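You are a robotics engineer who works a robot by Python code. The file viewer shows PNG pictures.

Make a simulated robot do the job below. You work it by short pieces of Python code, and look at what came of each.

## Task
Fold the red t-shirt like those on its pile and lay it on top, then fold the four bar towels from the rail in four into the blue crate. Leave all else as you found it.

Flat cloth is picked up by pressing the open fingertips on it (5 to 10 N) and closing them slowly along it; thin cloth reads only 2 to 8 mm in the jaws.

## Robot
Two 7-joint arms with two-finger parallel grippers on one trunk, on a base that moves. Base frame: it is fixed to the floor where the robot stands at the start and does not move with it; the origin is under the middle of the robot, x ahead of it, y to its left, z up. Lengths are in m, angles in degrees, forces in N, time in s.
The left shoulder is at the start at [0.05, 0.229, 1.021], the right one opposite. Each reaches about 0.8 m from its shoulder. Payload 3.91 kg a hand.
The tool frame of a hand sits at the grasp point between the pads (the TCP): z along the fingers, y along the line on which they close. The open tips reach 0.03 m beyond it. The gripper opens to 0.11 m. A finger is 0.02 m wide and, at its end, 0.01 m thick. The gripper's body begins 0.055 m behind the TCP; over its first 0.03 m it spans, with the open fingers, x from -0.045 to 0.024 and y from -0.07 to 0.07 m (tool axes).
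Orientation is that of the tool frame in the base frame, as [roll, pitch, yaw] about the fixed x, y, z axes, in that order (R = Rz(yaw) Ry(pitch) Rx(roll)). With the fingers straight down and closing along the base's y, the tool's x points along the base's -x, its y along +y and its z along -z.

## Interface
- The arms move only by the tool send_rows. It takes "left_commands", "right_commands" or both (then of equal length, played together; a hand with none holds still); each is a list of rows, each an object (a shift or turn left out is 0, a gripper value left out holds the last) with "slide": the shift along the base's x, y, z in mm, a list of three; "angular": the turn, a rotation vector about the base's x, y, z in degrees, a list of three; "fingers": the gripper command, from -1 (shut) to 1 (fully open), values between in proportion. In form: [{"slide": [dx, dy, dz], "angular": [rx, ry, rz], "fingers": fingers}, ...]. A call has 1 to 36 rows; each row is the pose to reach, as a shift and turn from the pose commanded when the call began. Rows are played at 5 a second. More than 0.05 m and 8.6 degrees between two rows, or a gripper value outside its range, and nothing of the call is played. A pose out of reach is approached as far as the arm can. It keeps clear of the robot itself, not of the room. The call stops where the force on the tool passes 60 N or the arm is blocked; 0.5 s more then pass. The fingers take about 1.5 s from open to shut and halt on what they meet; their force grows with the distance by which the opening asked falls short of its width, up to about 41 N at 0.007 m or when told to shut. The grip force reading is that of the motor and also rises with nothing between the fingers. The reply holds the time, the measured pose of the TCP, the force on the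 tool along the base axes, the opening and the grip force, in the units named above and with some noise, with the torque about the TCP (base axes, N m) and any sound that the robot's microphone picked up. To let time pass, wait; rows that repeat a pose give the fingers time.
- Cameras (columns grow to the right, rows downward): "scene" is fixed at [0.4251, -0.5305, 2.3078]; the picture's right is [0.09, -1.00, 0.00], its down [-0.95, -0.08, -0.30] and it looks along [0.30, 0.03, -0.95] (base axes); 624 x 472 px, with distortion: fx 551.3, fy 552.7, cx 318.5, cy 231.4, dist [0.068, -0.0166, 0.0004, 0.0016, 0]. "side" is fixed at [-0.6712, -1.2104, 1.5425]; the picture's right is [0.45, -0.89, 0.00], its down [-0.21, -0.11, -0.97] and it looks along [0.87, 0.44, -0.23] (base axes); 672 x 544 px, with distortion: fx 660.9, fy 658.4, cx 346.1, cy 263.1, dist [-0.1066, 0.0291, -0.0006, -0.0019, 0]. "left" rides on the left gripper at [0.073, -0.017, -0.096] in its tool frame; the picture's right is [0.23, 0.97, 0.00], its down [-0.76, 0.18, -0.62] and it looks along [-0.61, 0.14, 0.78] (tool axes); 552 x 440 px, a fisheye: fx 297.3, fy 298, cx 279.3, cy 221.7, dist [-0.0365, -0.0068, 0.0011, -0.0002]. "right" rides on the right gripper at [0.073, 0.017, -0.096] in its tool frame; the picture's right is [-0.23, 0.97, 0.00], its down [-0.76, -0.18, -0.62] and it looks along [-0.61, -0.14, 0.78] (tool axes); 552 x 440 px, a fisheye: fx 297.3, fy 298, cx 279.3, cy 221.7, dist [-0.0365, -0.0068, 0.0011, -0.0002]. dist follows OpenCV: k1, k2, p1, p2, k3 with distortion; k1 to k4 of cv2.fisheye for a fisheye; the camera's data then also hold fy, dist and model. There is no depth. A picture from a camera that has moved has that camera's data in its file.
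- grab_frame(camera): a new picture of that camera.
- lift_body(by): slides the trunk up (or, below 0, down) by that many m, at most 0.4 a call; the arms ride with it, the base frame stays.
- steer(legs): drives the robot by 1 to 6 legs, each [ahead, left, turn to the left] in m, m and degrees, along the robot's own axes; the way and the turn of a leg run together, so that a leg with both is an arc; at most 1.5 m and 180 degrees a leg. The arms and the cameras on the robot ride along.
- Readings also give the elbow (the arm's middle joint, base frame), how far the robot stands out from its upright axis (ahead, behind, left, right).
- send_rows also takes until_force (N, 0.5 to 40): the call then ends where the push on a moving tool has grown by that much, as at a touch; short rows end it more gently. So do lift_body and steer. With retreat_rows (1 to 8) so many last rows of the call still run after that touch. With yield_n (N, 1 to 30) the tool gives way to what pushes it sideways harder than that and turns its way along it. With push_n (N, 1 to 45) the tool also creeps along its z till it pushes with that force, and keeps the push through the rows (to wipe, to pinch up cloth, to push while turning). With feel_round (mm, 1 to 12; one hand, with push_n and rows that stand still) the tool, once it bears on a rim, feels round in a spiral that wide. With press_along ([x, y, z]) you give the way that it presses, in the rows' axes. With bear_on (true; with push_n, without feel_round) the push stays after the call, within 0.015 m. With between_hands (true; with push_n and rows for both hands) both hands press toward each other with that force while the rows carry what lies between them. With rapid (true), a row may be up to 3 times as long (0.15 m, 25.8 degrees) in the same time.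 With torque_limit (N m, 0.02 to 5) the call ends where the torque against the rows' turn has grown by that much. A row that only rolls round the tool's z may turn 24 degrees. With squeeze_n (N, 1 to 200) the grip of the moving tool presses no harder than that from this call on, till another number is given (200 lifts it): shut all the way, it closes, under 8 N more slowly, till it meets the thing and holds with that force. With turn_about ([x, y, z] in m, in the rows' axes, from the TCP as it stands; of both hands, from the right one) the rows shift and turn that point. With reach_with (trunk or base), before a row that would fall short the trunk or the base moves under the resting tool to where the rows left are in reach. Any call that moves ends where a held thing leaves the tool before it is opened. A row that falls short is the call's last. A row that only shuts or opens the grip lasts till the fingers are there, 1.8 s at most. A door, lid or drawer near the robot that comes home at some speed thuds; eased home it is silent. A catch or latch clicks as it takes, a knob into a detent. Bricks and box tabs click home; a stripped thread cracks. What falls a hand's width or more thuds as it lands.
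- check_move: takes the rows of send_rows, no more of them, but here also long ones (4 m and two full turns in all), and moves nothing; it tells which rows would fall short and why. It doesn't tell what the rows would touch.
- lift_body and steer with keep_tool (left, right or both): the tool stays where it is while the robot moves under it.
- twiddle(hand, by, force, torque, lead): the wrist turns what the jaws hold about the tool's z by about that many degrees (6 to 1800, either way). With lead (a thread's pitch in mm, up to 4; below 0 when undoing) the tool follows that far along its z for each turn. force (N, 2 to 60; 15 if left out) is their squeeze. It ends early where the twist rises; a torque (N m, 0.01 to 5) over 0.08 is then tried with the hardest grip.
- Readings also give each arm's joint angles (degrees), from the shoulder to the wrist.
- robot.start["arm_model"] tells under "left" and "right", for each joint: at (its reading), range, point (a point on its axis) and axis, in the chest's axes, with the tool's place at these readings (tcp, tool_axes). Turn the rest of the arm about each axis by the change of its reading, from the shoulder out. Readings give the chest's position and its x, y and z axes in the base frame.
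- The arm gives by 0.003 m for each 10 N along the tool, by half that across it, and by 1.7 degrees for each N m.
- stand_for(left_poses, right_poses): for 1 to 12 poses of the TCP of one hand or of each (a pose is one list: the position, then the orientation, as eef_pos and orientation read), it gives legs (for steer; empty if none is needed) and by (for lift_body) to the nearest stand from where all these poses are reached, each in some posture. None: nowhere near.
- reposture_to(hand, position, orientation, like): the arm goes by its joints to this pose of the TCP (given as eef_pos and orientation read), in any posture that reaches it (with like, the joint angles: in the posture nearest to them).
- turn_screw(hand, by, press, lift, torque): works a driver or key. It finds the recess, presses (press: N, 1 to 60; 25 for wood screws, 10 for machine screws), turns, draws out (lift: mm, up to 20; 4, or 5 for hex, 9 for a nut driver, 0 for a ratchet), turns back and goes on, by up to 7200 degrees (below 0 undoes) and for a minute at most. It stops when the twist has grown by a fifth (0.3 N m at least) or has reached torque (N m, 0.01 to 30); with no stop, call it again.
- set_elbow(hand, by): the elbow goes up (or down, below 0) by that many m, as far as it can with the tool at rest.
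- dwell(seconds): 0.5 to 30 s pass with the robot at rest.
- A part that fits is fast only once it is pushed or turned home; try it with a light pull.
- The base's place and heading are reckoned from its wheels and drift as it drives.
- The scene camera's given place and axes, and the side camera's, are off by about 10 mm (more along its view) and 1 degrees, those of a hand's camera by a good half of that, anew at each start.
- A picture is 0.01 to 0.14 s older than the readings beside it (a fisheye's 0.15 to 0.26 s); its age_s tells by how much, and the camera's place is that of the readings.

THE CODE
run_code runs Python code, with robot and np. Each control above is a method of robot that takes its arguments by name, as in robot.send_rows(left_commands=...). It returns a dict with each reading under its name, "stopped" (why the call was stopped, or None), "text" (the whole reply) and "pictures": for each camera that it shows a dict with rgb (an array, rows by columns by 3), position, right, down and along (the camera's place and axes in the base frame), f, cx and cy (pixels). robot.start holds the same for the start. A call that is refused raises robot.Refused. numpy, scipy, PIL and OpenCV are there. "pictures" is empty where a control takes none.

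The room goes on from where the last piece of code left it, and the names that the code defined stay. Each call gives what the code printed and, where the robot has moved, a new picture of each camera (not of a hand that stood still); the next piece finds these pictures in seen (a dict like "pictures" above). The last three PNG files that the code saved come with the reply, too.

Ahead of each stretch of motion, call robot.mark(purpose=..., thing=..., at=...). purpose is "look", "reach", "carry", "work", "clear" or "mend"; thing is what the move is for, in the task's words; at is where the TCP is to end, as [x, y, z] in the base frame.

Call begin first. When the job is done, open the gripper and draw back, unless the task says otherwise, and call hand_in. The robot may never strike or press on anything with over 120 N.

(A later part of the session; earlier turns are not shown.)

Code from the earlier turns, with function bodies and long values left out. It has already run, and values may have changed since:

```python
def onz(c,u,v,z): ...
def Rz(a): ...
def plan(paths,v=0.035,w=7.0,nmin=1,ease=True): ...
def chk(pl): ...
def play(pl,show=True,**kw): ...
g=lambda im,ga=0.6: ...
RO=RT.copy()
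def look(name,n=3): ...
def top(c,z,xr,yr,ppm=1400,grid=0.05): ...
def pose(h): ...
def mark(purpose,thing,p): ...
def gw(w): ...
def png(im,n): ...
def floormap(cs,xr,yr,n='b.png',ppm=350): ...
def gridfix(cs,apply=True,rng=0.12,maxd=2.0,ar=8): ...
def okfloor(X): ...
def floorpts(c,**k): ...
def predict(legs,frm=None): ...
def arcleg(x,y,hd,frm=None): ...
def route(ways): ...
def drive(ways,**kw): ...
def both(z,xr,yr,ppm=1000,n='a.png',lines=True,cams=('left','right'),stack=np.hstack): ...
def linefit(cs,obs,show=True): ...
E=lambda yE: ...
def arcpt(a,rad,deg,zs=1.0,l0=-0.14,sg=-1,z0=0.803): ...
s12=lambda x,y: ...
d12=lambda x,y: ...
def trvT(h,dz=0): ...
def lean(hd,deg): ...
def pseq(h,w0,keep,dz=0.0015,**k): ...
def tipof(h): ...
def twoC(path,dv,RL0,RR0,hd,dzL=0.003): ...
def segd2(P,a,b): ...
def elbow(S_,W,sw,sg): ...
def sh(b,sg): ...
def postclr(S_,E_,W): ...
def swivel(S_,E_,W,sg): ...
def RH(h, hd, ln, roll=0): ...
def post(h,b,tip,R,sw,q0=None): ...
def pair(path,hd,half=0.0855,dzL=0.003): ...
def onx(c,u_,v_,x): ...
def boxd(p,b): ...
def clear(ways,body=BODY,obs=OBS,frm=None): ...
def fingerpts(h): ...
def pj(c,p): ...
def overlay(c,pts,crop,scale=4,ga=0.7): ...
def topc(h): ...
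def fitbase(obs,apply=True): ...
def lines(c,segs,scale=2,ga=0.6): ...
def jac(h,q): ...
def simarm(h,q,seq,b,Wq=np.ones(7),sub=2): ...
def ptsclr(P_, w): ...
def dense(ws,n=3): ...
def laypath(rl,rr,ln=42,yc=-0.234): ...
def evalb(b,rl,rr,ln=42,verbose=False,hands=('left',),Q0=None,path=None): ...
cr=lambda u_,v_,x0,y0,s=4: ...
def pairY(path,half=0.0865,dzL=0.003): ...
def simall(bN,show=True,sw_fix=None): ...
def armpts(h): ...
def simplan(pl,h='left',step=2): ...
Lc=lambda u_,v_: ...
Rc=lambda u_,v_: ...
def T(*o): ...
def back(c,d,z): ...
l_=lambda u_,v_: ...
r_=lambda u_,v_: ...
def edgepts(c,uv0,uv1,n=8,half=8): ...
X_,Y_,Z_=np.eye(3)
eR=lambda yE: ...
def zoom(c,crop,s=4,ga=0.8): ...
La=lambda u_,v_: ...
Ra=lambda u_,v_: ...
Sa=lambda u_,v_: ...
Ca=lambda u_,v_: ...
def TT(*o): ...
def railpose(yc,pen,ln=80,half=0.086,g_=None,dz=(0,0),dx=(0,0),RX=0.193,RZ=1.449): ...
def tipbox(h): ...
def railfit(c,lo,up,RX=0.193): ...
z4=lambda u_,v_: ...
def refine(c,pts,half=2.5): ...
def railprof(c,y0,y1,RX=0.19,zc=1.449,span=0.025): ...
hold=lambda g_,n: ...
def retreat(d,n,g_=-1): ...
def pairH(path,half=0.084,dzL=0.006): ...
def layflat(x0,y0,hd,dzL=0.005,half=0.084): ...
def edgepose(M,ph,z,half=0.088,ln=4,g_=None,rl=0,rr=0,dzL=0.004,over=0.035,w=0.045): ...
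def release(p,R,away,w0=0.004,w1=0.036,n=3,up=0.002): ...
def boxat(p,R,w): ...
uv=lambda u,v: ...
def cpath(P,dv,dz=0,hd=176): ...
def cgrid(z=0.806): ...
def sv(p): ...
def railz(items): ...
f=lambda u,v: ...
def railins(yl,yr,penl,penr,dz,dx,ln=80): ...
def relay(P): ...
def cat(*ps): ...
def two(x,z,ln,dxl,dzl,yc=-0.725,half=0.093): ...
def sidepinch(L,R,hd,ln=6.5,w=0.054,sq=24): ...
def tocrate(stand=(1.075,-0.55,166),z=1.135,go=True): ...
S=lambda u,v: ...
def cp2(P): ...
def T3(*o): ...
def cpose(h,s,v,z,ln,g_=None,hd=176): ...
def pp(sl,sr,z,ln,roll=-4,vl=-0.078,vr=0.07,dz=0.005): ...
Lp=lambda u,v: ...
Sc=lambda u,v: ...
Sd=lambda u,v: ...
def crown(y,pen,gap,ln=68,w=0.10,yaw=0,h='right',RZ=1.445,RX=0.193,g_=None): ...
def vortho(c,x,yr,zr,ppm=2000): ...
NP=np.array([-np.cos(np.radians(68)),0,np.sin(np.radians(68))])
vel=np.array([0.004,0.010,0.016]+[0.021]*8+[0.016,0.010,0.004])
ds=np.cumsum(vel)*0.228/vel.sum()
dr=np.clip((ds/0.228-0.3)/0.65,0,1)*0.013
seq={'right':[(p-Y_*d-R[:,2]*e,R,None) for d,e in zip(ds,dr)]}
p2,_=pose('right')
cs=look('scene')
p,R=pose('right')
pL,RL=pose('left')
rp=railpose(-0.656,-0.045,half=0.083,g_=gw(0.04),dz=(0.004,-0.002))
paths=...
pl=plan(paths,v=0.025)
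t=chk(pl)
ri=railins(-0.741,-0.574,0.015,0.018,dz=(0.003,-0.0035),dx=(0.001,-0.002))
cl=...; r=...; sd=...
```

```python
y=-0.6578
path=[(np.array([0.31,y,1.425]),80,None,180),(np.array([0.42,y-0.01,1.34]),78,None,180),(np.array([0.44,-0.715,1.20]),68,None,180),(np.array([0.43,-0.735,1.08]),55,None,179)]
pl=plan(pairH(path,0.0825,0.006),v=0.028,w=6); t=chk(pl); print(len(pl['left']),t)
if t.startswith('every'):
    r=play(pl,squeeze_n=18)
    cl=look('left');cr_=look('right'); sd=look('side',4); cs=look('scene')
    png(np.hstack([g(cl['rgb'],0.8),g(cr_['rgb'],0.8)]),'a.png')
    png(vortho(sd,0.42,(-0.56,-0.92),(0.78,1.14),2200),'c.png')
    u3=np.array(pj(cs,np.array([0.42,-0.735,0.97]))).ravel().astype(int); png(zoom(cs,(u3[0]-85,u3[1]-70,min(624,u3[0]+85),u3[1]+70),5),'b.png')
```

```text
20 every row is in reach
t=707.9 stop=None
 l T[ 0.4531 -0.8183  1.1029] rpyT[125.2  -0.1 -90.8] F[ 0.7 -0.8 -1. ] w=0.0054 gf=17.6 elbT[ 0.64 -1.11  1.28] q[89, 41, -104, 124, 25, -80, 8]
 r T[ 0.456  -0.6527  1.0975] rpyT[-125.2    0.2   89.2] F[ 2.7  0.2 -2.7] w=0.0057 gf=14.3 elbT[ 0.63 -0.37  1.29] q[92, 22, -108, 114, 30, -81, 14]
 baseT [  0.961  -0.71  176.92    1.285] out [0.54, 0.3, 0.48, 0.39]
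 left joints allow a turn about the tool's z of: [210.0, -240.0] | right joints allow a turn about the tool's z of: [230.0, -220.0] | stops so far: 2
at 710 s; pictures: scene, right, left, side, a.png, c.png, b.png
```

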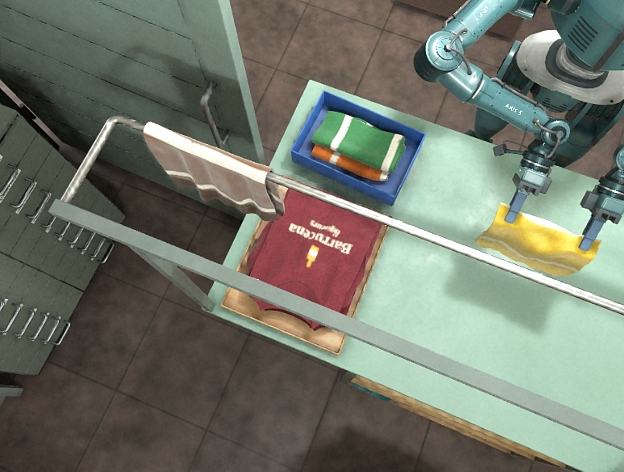

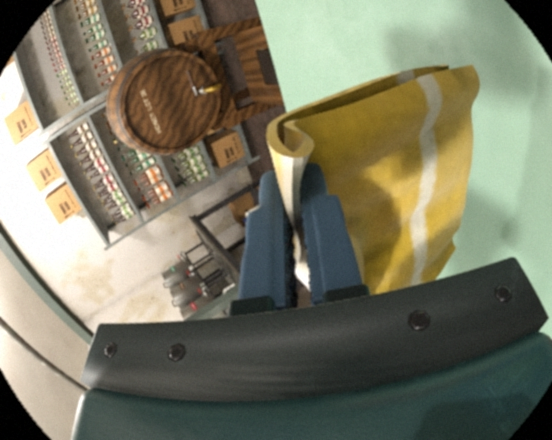

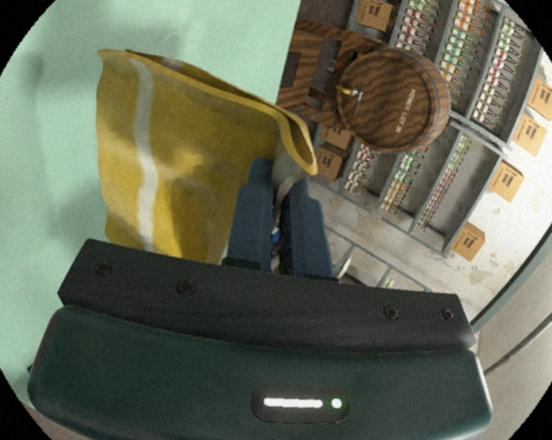

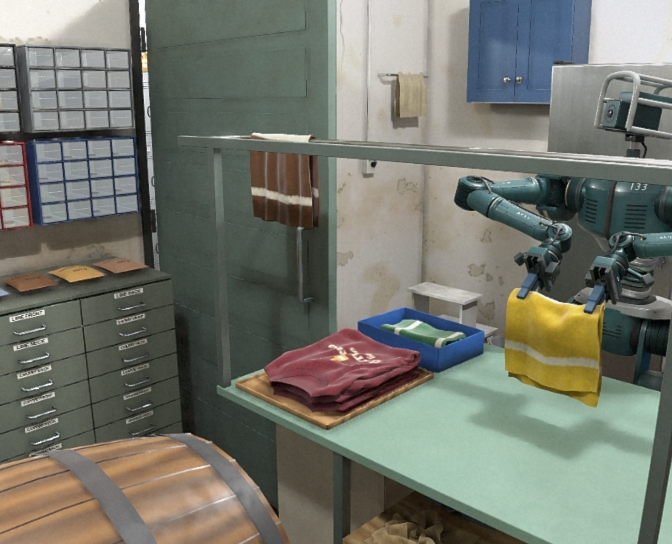

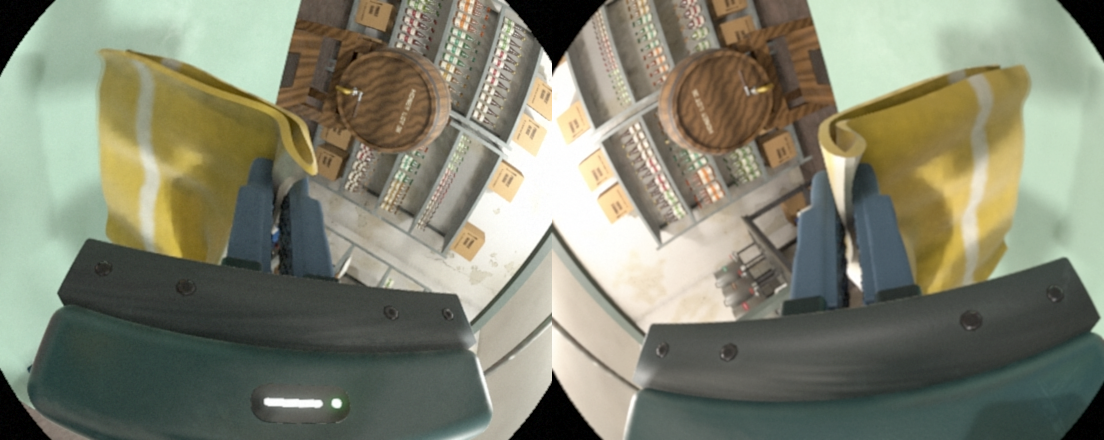

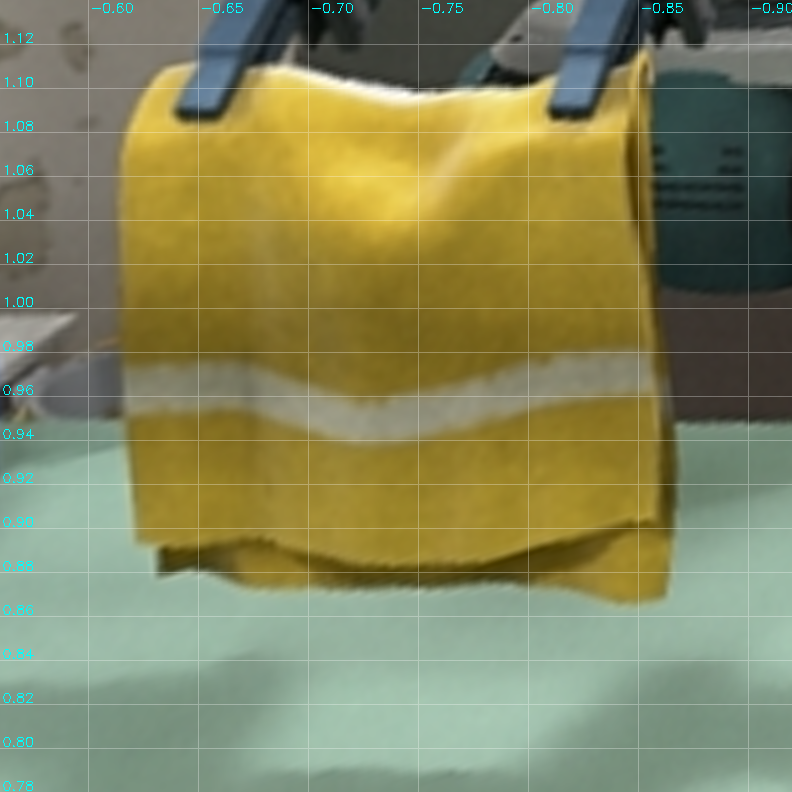

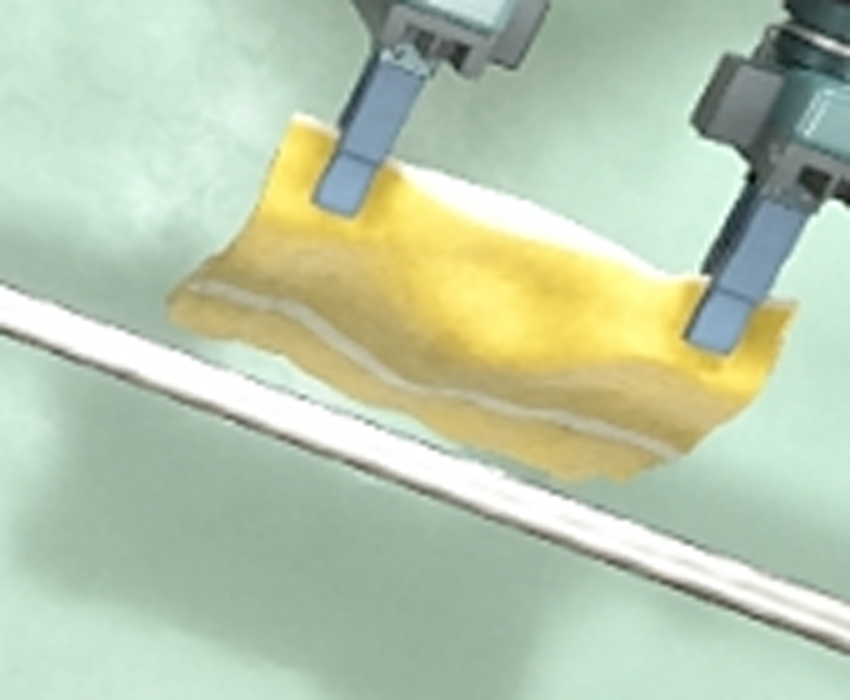

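```python
png(np.hstack([zoom(cl,(80,20,340,200),4),zoom(cr_,(250,30,510,210),4)]),'a.png')
png(zoom(sd,(490,280,620,420),7),'b.png')
```

```text
at 710 s; pictures: b.png
```

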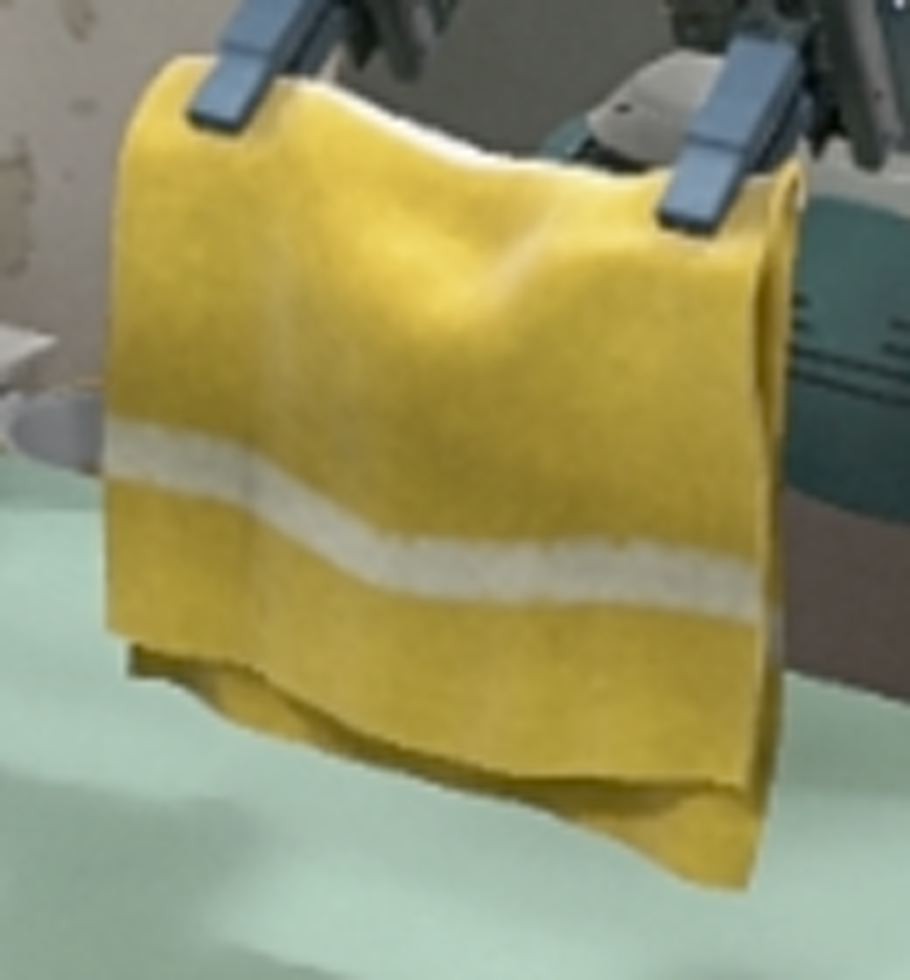

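```python
png(np.hstack([zoom(cl,(85,30,215,120),6),zoom(cr_,(370,45,500,135),6)]),'d.png')
```

```text
at 710 s; pictures: d.png
```

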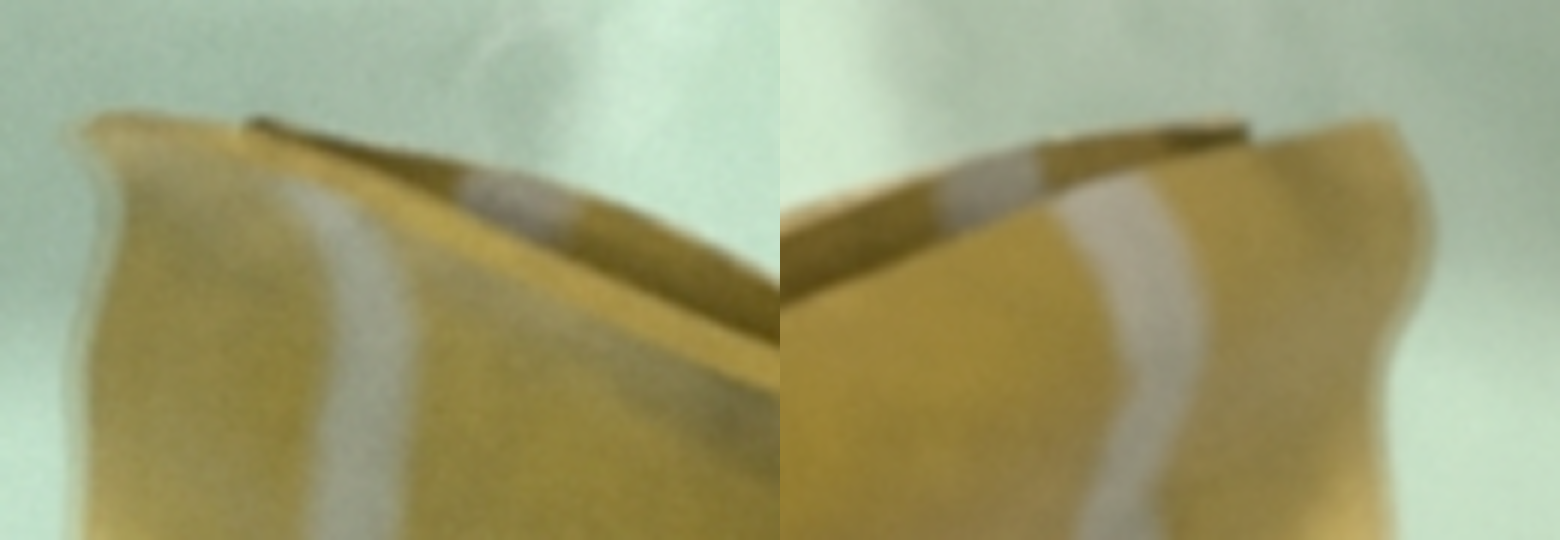

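```python
def zp(c,crop0,s,x,y): return (c,crop0[0]+(x+.5)/s-.5,crop0[1]+(y+.5)/s-.5)
print('F-',TT(zp(cl,(85,30),6,75,125),zp(sd,(490,280),7,745,888)))
print('N-',TT(zp(cl,(85,30),6,248,120),zp(sd,(490,280),7,748,783)))
print('F+',TT(zp(cr_,(370,45),6,1390-780,120),zp(sd,(490,280),7,130,673)))
print('N+',TT(zp(cr_,(370,45),6,1248-780,120),zp(sd,(490,280),7,108,630)))
print(tipof('left'),tipof('right'))
```

```text
F- (array([ 0.43 , -0.856,  0.865]), array([0.0024, 0.0024]))
N- (array([ 0.419, -0.858,  0.907]), array([0.0017, 0.0017]))
F+ (array([ 0.437, -0.627,  0.872]), array([0.0034, 0.0034]))
N+ (array([ 0.421, -0.627,  0.894]), array([0.004, 0.004]))
[ 0.4286 -0.818   1.0856] [ 0.4315 -0.6524  1.0802]
at 710 s; pictures: none, as the robot has not moved
```

```python
x0,y0,hd=0.432,-0.735,178
uu_=-Rz(hd)@X_; o=np.array([x0,y0,0])
P=[(0.0,1.018,49),(0.009,1.0,47),(0.004,0.982,44)]
pl=plan(pairH([(o+uu_*s+[0,0,z],ln,None,hd) for s,z,ln in P],0.0835,0.002),v=0.016,w=5); t=chk(pl); print(len(pl['left']),t)
if t.startswith('every'):
    mark('work','yellow bar towel',[0.61,-0.74,0.85])
    r=play(pl)
    cl=look('left');cr_=look('right'); sd=look('side',4); cs=look('scene')
    png(np.hstack([zoom(cl,(60,0,340,260),3),zoom(cr_,(250,0,530,260),3)]),'a.png')
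    png(zoom(sd,(480,310,630,450),6),'b.png')
    png(zoom(cs,(u3[0]-85,u3[1]-70,min(624,u3[0]+85),u3[1]+70),5),'c.png')
```

```text
8 every row is in reach
t=712.0 stop=None
 l T[ 0.454  -0.8187  1.0058] rpyT[135.9   0.3 -92. ] F[ 0.4 -0.5 -0.5] w=0.0054 gf=18.0 elbT[ 0.64 -1.1   1.24] q[81, 39, -108, 115, 26, -71, 7]
 r T[ 0.4598 -0.6527  1.0044] rpyT[-136.1   -0.3   87.7] F[ 1.8  0.1 -1.6] w=0.0057 gf=14.8 elbT[ 0.63 -0.38  1.25] q[84, 19, -110, 105, 32, -75, 13]
 baseT [  0.961  -0.71  176.926   1.286] out [0.54, 0.3, 0.48, 0.38]
 left joints allow a turn about the tool's z of: [210.0, -240.0] | right joints allow a turn about the tool's z of: [230.0, -220.0] | stops so far: 2
at 713 s; pictures: scene, right, left, side, a.png, b.png, c.png
```

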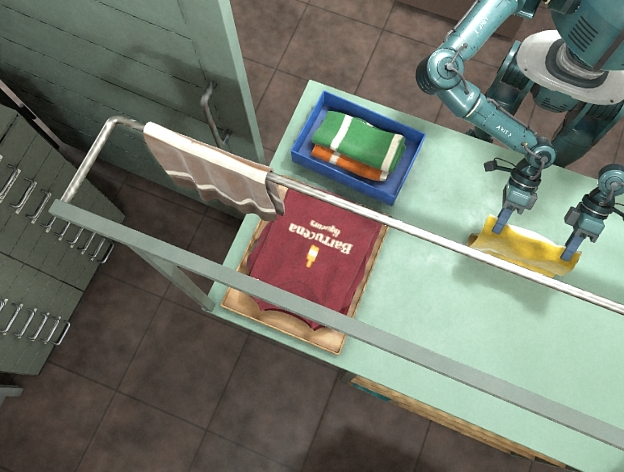

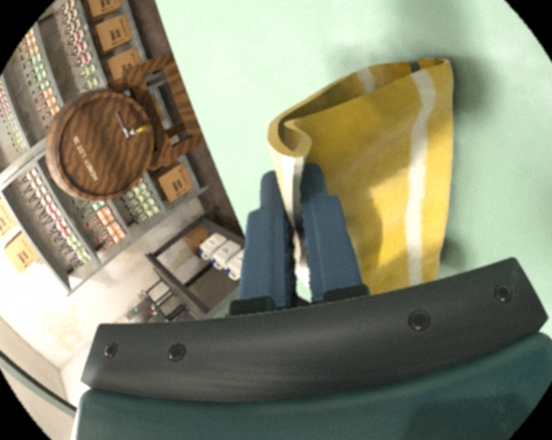

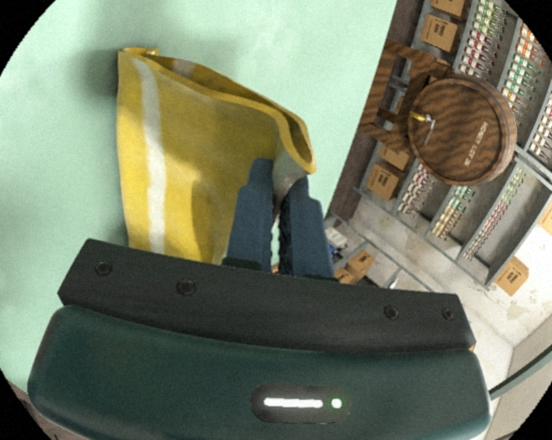

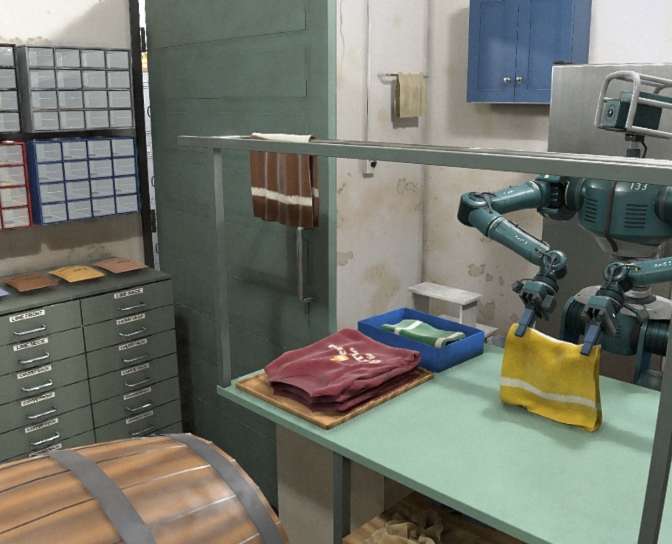

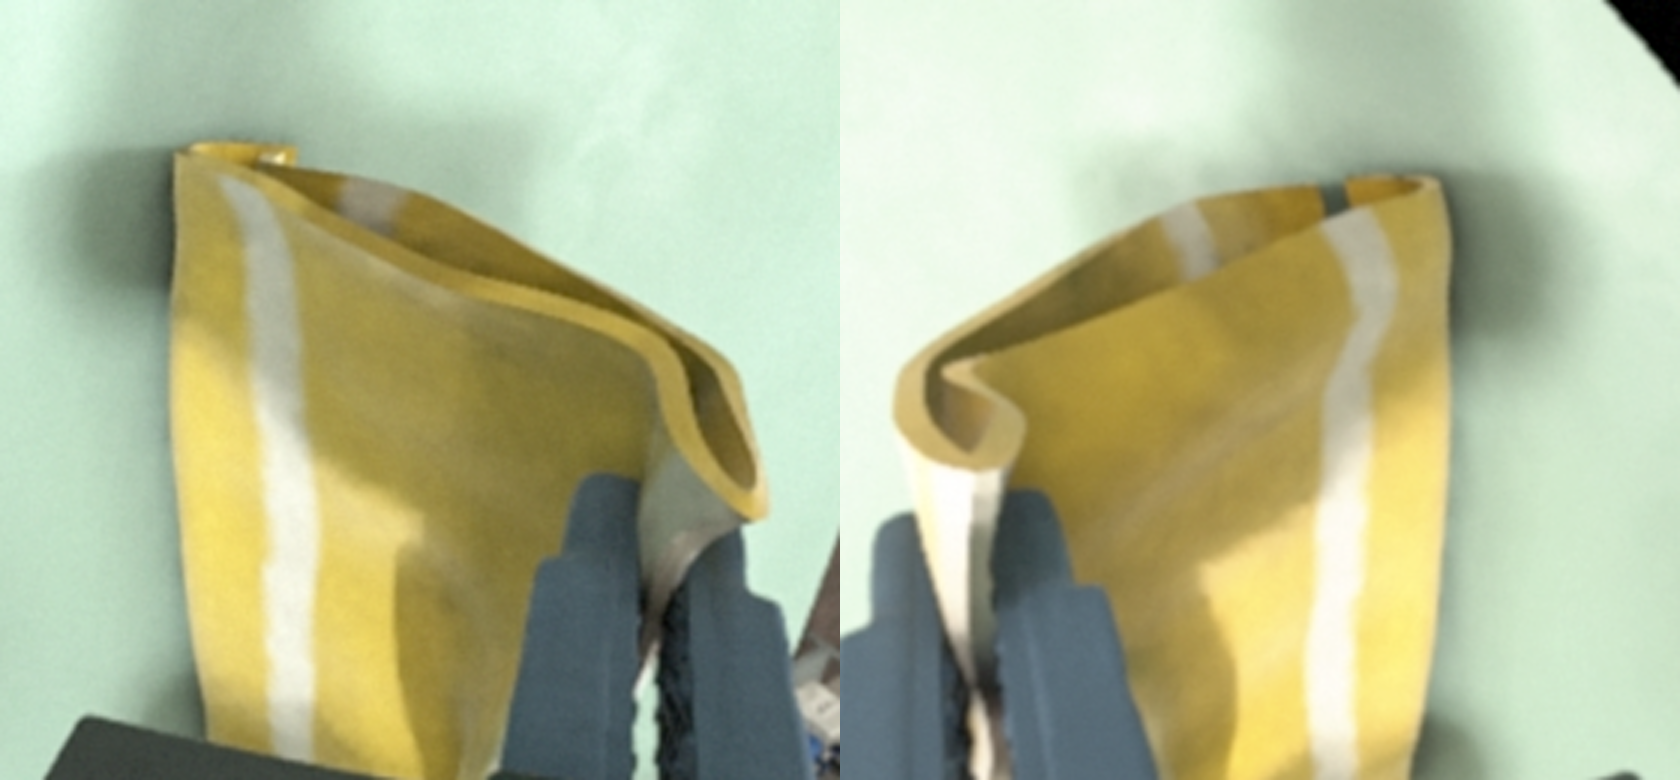

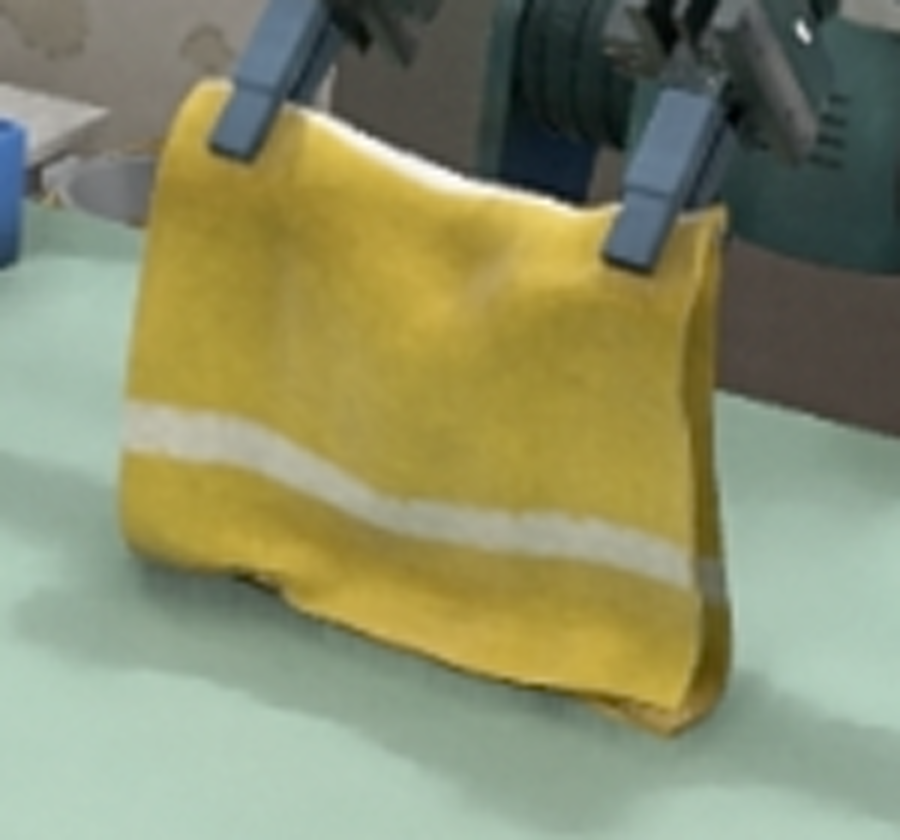

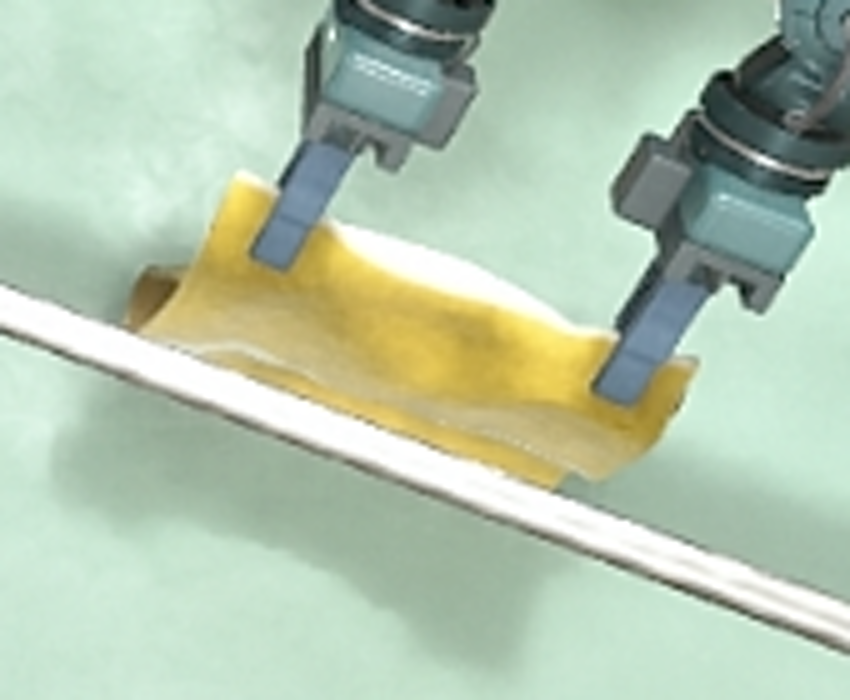

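```python
print(onz(*zp(cr_,(250,0),3,1322-840,188),0.803).round(3),onz(*zp(cr_,(250,0),3,1348-840,185),0.802).round(3),onz(*zp(cl,(60,0),3,295,155),0.807).round(3))
P=[(0.028,0.980,41),(0.065,0.955,35),(0.125,0.888,25),(0.176,0.822,15)]
pl=plan(pairH([(o+uu_*s+[0,0,z],ln,None,hd) for s,z,ln in P],0.084,0.004),v=0.02,w=5); t=chk(pl); print(len(pl['left']),t)
if t.startswith('every'):
    r=play(pl)
    cl=look('left');cr_=look('right'); sd=look('side',4); cs=look('scene')
    png(np.hstack([g(cl['rgb'],0.8),g(cr_['rgb'],0.8)]),'a.png')
    png(zoom(sd,(480,330,660,460),6),'b.png')
    png(top(cs,0.808,(0.36,0.72),(-0.56,-0.92),2000),'c.png')
```

```text
[ 0.432 -0.629  0.803] [ 0.44  -0.627  0.802] [ 0.423 -0.851  0.807]
13 every row is in reach
t=716.4 stop=None
 l T[ 0.6124 -0.8254  0.8549] rpyT[164.7   0.  -92.4] F[ 0.4 -0.4  0. ] w=0.0054 gf=17.9 elbT[ 0.66 -1.1   1.17] q[66, 37, -115, 116, 36, -67, 9]
 r T[ 0.6179 -0.6578  0.8499] rpyT[-164.9   -0.1   87.9] F[ 0.   0.8 -0.3] w=0.0057 gf=15.2 elbT[ 0.65 -0.39  1.16] q[67, 18, -116, 105, 42, -70, 14]
 baseT [  0.961  -0.71  176.926   1.286] out [0.39, 0.3, 0.47, 0.37]
 left joints allow a turn about the tool's z of: [210.0, -240.0] | right joints allow a turn about the tool's z of: [220.0, -210.0] | stops so far: 2
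at 716 s; pictures: scene, right, left, side, a.png, b.png, c.png
```

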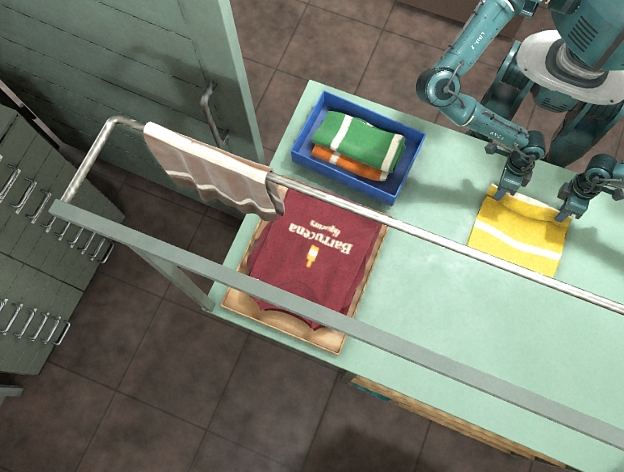

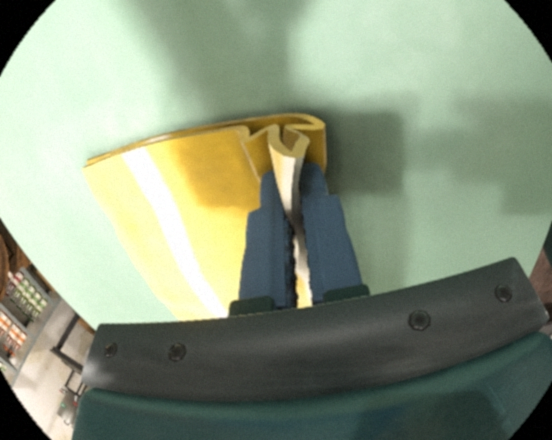

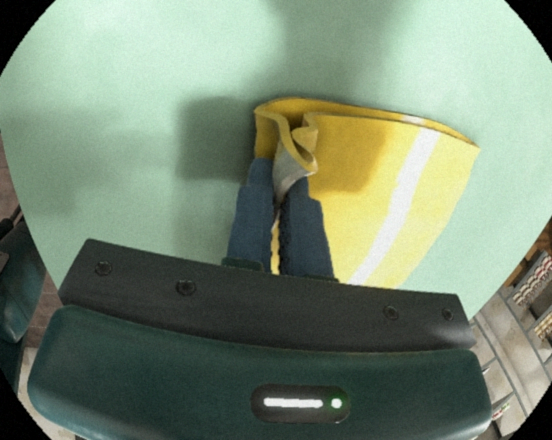

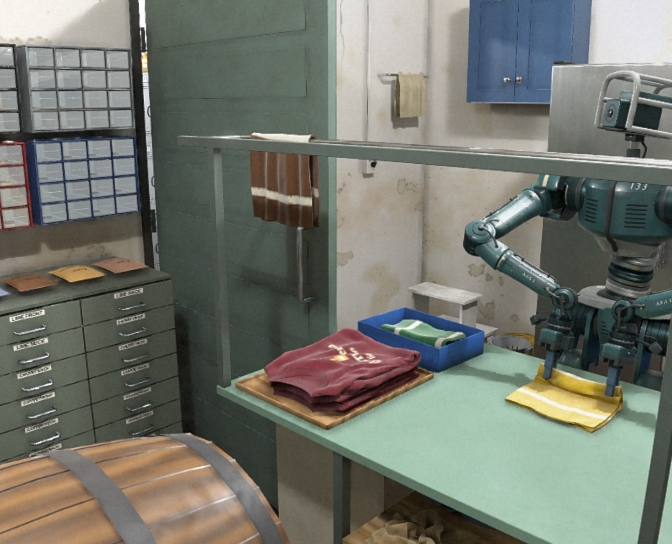

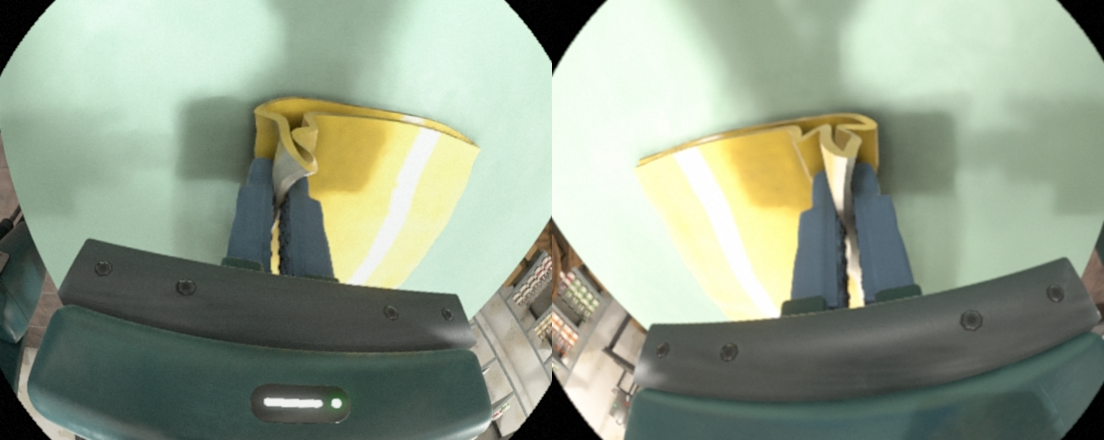

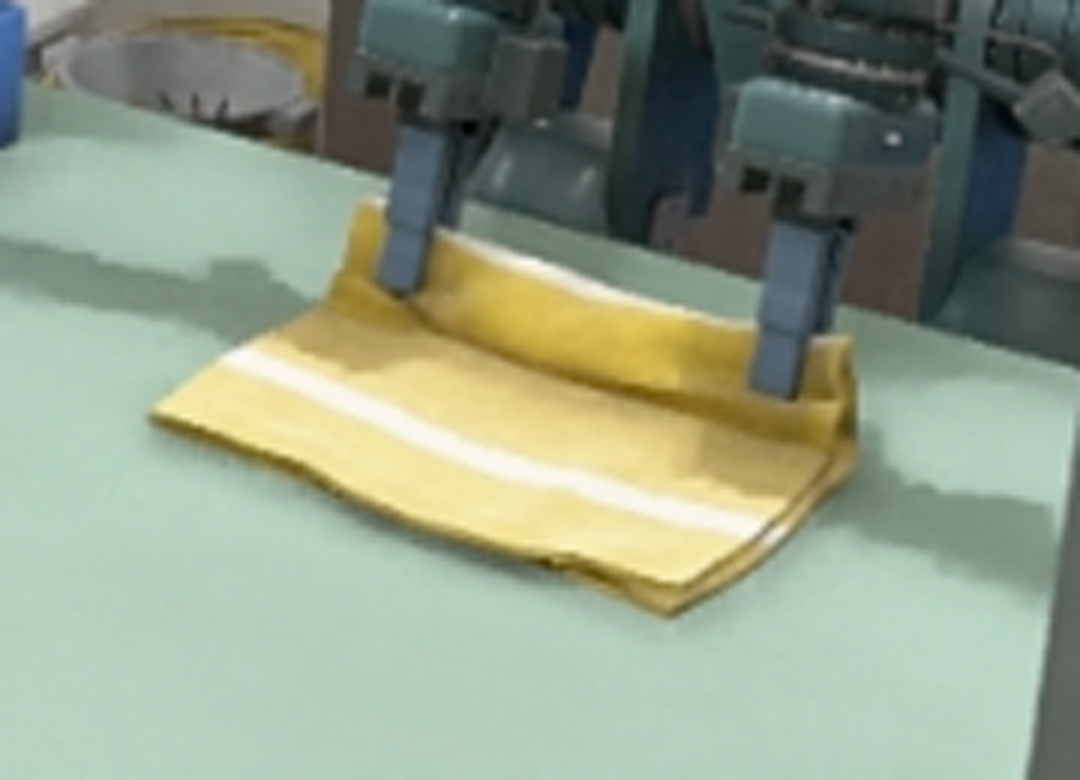

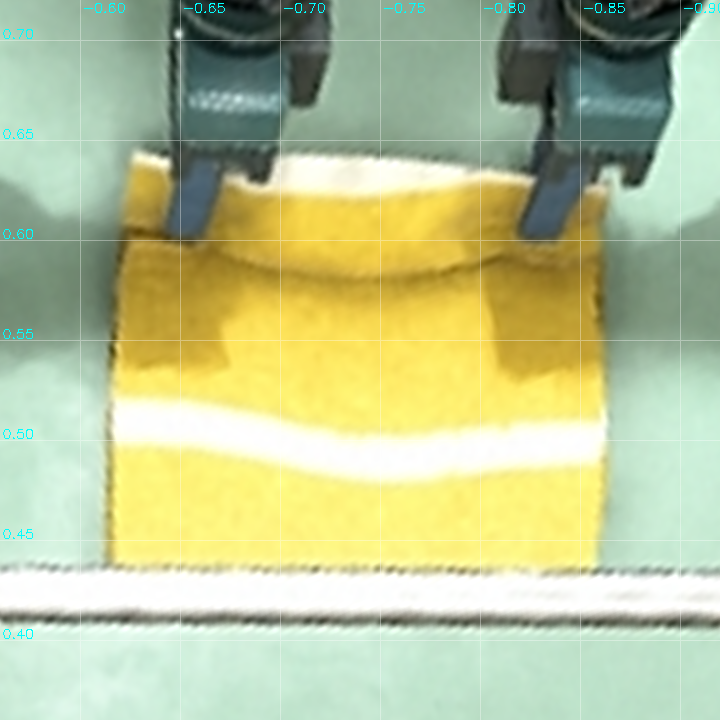

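```python
seq={}
for h in ('left','right'):
    p,R=pose(h); nr=R[:,1]*np.sign(R[:,1]@uu_)
    s=[(p+uu_*0.005,R,None),(p+uu_*0.010,R,None)]; p=p+uu_*0.010
    for i in range(1,5):
        wd=0.009+0.009*i; s.append((p+nr*(wd-0.009)/2+[0,0,0.0025*i],R,gw(wd)))
    p1=s[-1][0]
    s+=[(p1+uu_*0.008+[0,0,0.004],R,gw(0.045)),(p1+uu_*0.016+[0,0,0.012],R,gw(0.045)),(p1+uu_*0.02+[0,0,0.024],R,gw(0.045))]
    seq[h]=s
t=chk(seq); print(t)
if t.startswith('every'):
    mark('clear','yellow bar towel',[0.66,-0.74,0.885])
    r=play(seq,squeeze_n=200)
    cl=look('left');cr_=look('right'); sd=look('side',4); cs=look('scene')
    png(np.hstack([g(cl['rgb'],1),g(cr_['rgb'],1)]),'a.png')
    png(zoom(sd,(480,330,660,460),6),'b.png')
    png(np.hstack([top(c_,0.808,(0.38,0.70),(-0.58,-0.90),1600) for c_ in (cs,cl,cr_)]),'c.png')
```

```text
every row is in reach
t=718.8 stop=None
 l T[ 0.66   -0.8277  0.8844] rpyT[164.8  -0.4 -92.4] F[ 0.6 -0.3 -0.2] w=0.0450 gf=0.0 elbT[ 0.66 -1.11  1.17] q[65, 39, -116, 127, 32, -76, 14]
 r T[ 0.6653 -0.6588  0.8795] rpyT[-164.9    0.1   87.9] F[ 0.4  1.  -0.6] w=0.0450 gf=0.1 elbT[ 0.65 -0.38  1.17] q[68, 18, -116, 117, 40, -78, 22]
 baseT [  0.961  -0.71  176.92    1.286] out [0.39, 0.3, 0.48, 0.38]
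 left joints allow a turn about the tool's z of: [210.0, -230.0] | right joints allow a turn about the tool's z of: [210.0, -220.0] | stops so far: 2
at 719 s; pictures: scene, right, left, side, a.png, b.png, c.png
```

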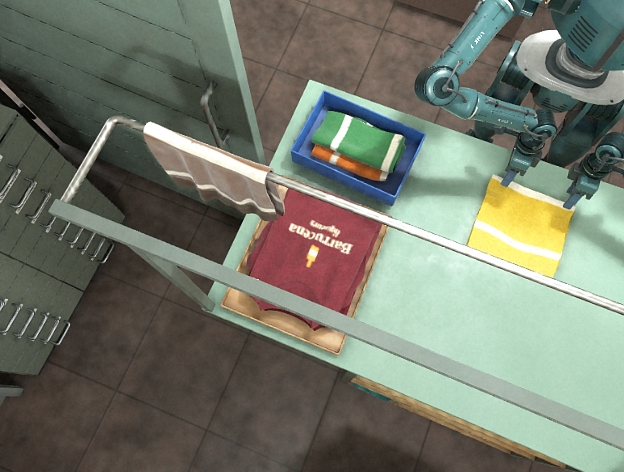

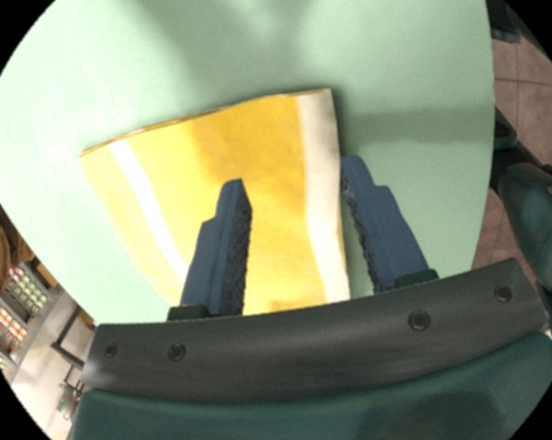

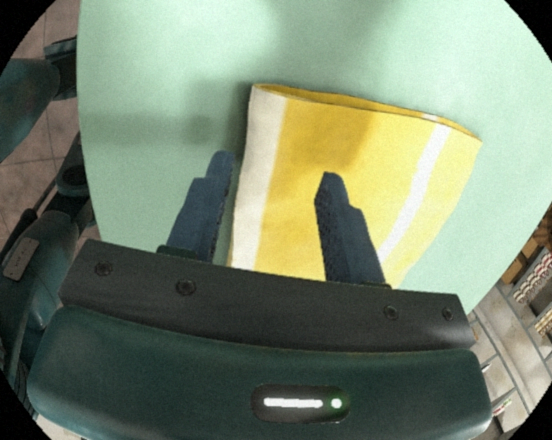

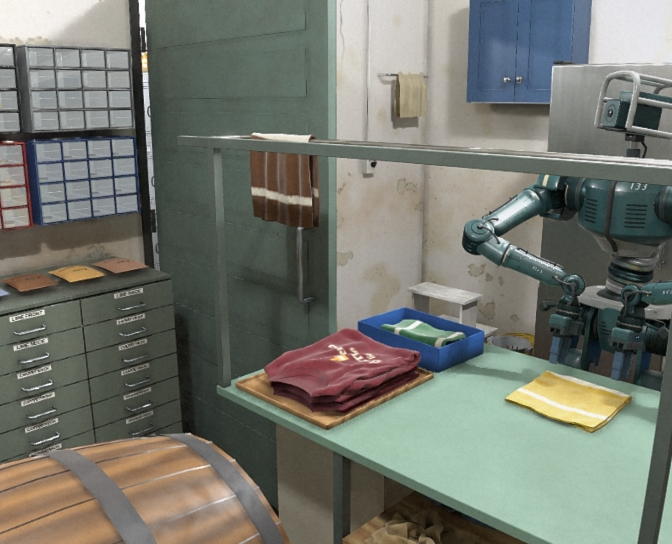

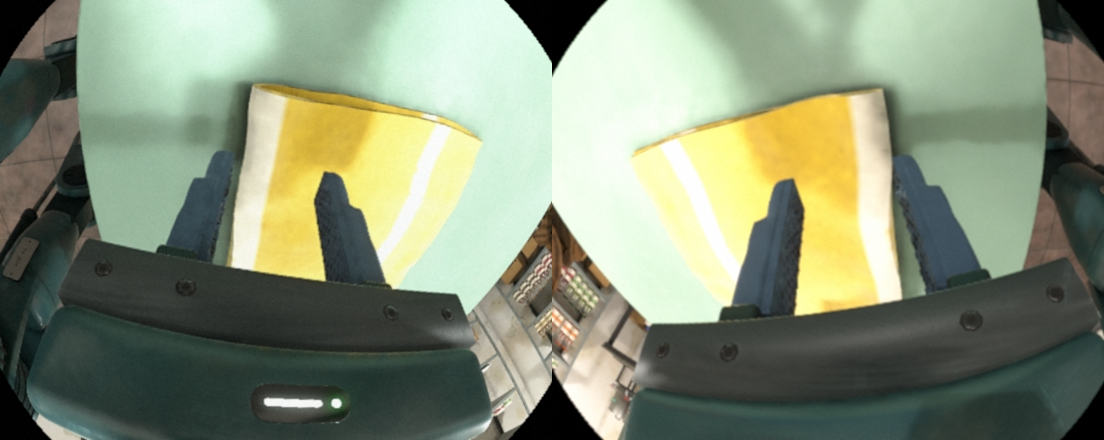

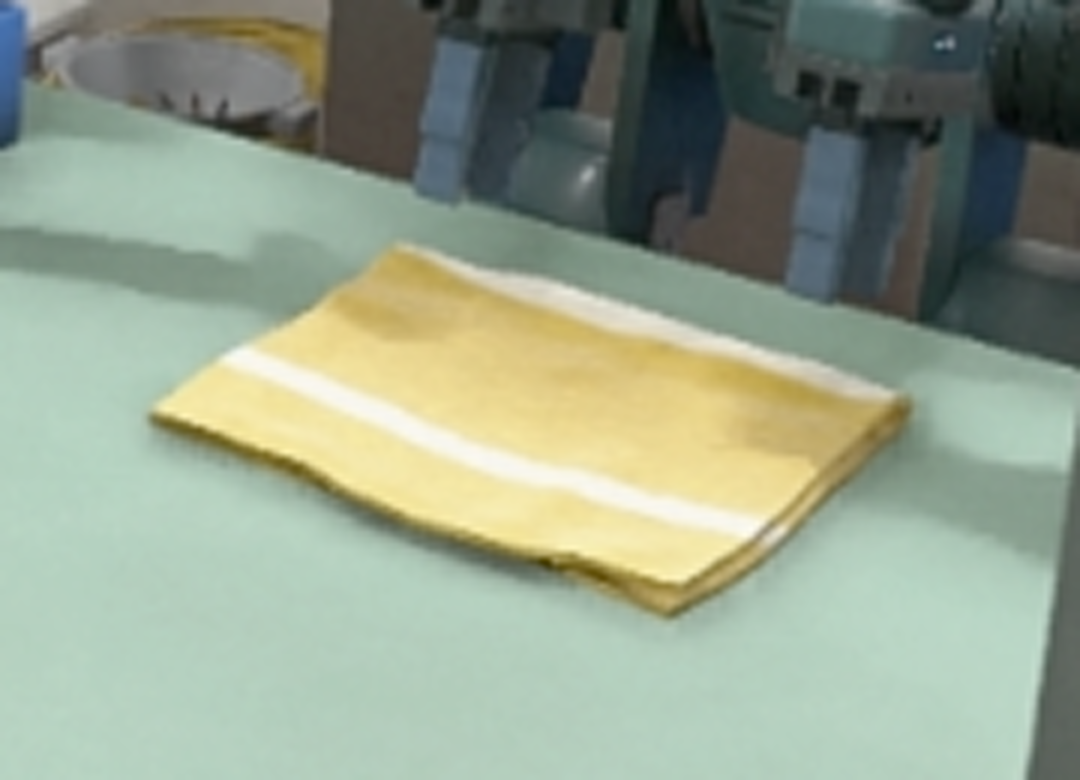

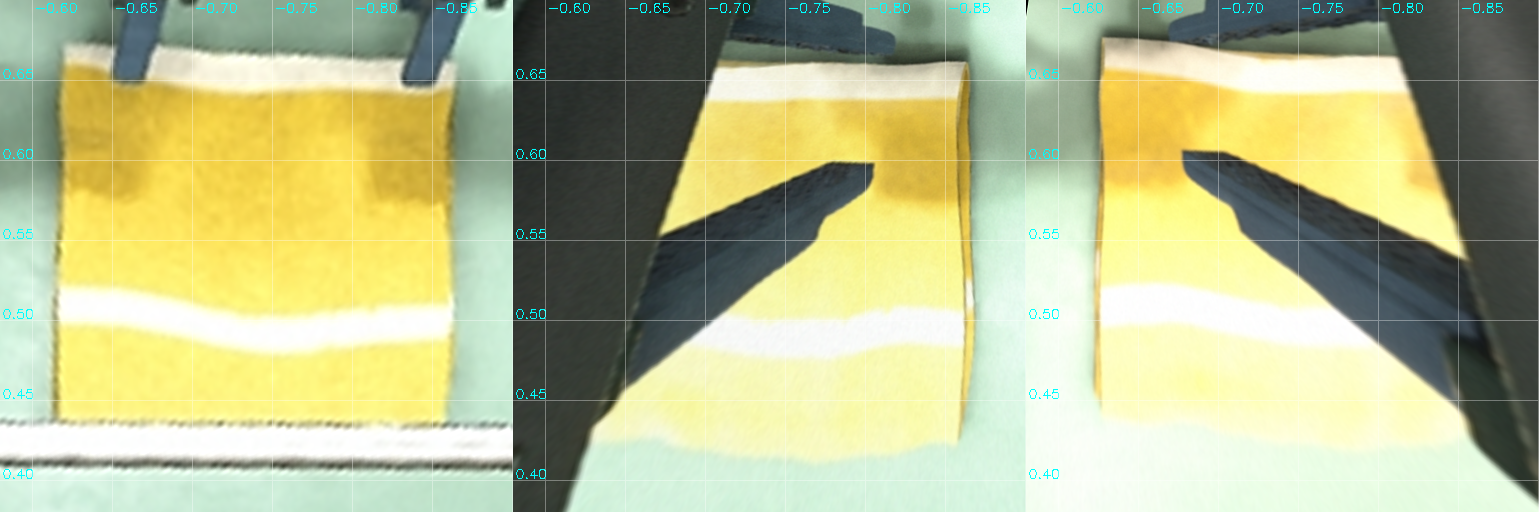

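```python
c0=(tipof('left')+tipof('right'))/2; M=(0.555,-0.623)
E=edgepose(M,270.5,0.845,g_=gw(0.054),ln=7,over=0.04,w=0.054)
mid=(c0+E[0])/2
path=[(c0+[-0.008,0.010,0.012],6,gw(0.054),0,0,188),(mid+[0,0,0.025],4,gw(0.054),0,0,228),E]
pl=plan(pairY(path,0.083,0.005),v=0.03,w=7.5); t=chk(pl); print(len(pl['left']),t)
simplan(pl,'left',3); simplan(pl,'right',3)
```

```text
15 every row is in reach
l 0 [  66.   39. -114.  127.   36.  -76.   15.] [ 0.662 -1.105  1.175] [ 0.7  -0.82  1.07] 91 [1.172 1.194 1.191 1.002 0.976 1.072]
l 3 [  65.   35. -106.  124.   50.  -80.   27.] [ 0.653 -1.086  1.168] [ 0.68 -0.8   1.09] 86 [1.172 1.177 1.17  0.966 0.96  1.052]
l 6 [  61.   28. -100.  120.   52.  -87.   49.] [ 0.646 -1.049  1.144] [ 0.68 -0.75  1.1 ] 78 [1.172 1.142 1.135 0.933 0.933 1.022]
l 9 [ 57.  18. -95. 111.  53. -92.  68.] [ 0.644 -1.001  1.12 ] [ 0.67 -0.7   1.1 ] 71 [1.172 1.1   1.093 0.89  0.891 0.975]
l 12 [ 53.   7. -91.  96.  53. -95.  84.] [ 0.65  -0.939  1.1  ] [ 0.65 -0.64  1.08] 65 [1.172 1.052 1.045 0.831 0.832 0.904]
l 14 [ 52.   1. -90.  87.  52. -95.  90.] [ 0.656 -0.908  1.094] [ 0.64 -0.61  1.07] 62 [1.172 1.029 1.022 0.8   0.801 0.866]
r 0 [  70.   19. -116.  116.   44.  -75.   17.] [ 0.651 -0.38   1.173] [ 0.7  -0.66  1.07] 90 
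r 3 [  77.   22. -115.  109.   61.  -66.  -14.] [ 0.643 -0.366  1.211] [ 0.63 -0.64  1.09] 98 
r 6 [  81.   22. -115.  100.   72.  -60.  -47.] [ 0.639 -0.365  1.231] [ 0.58 -0.63  1.09] 103 
r 9 [  81.   20. -115.   90.   80.  -58.  -79.] [ 0.635 -0.375  1.232] [ 0.53 -0.62  1.09] 105 
r 12 [  78.   17. -113.   77.   87.  -56. -111.] [ 0.633 -0.391  1.217] [ 0.49 -0.61  1.07] 105 
r 14 [  76.   15. -112.   71.   90.  -56. -126.] [ 0.633 -0.401  1.207] [ 0.47 -0.61  1.06] 104
at 719 s; pictures: scene, side
```

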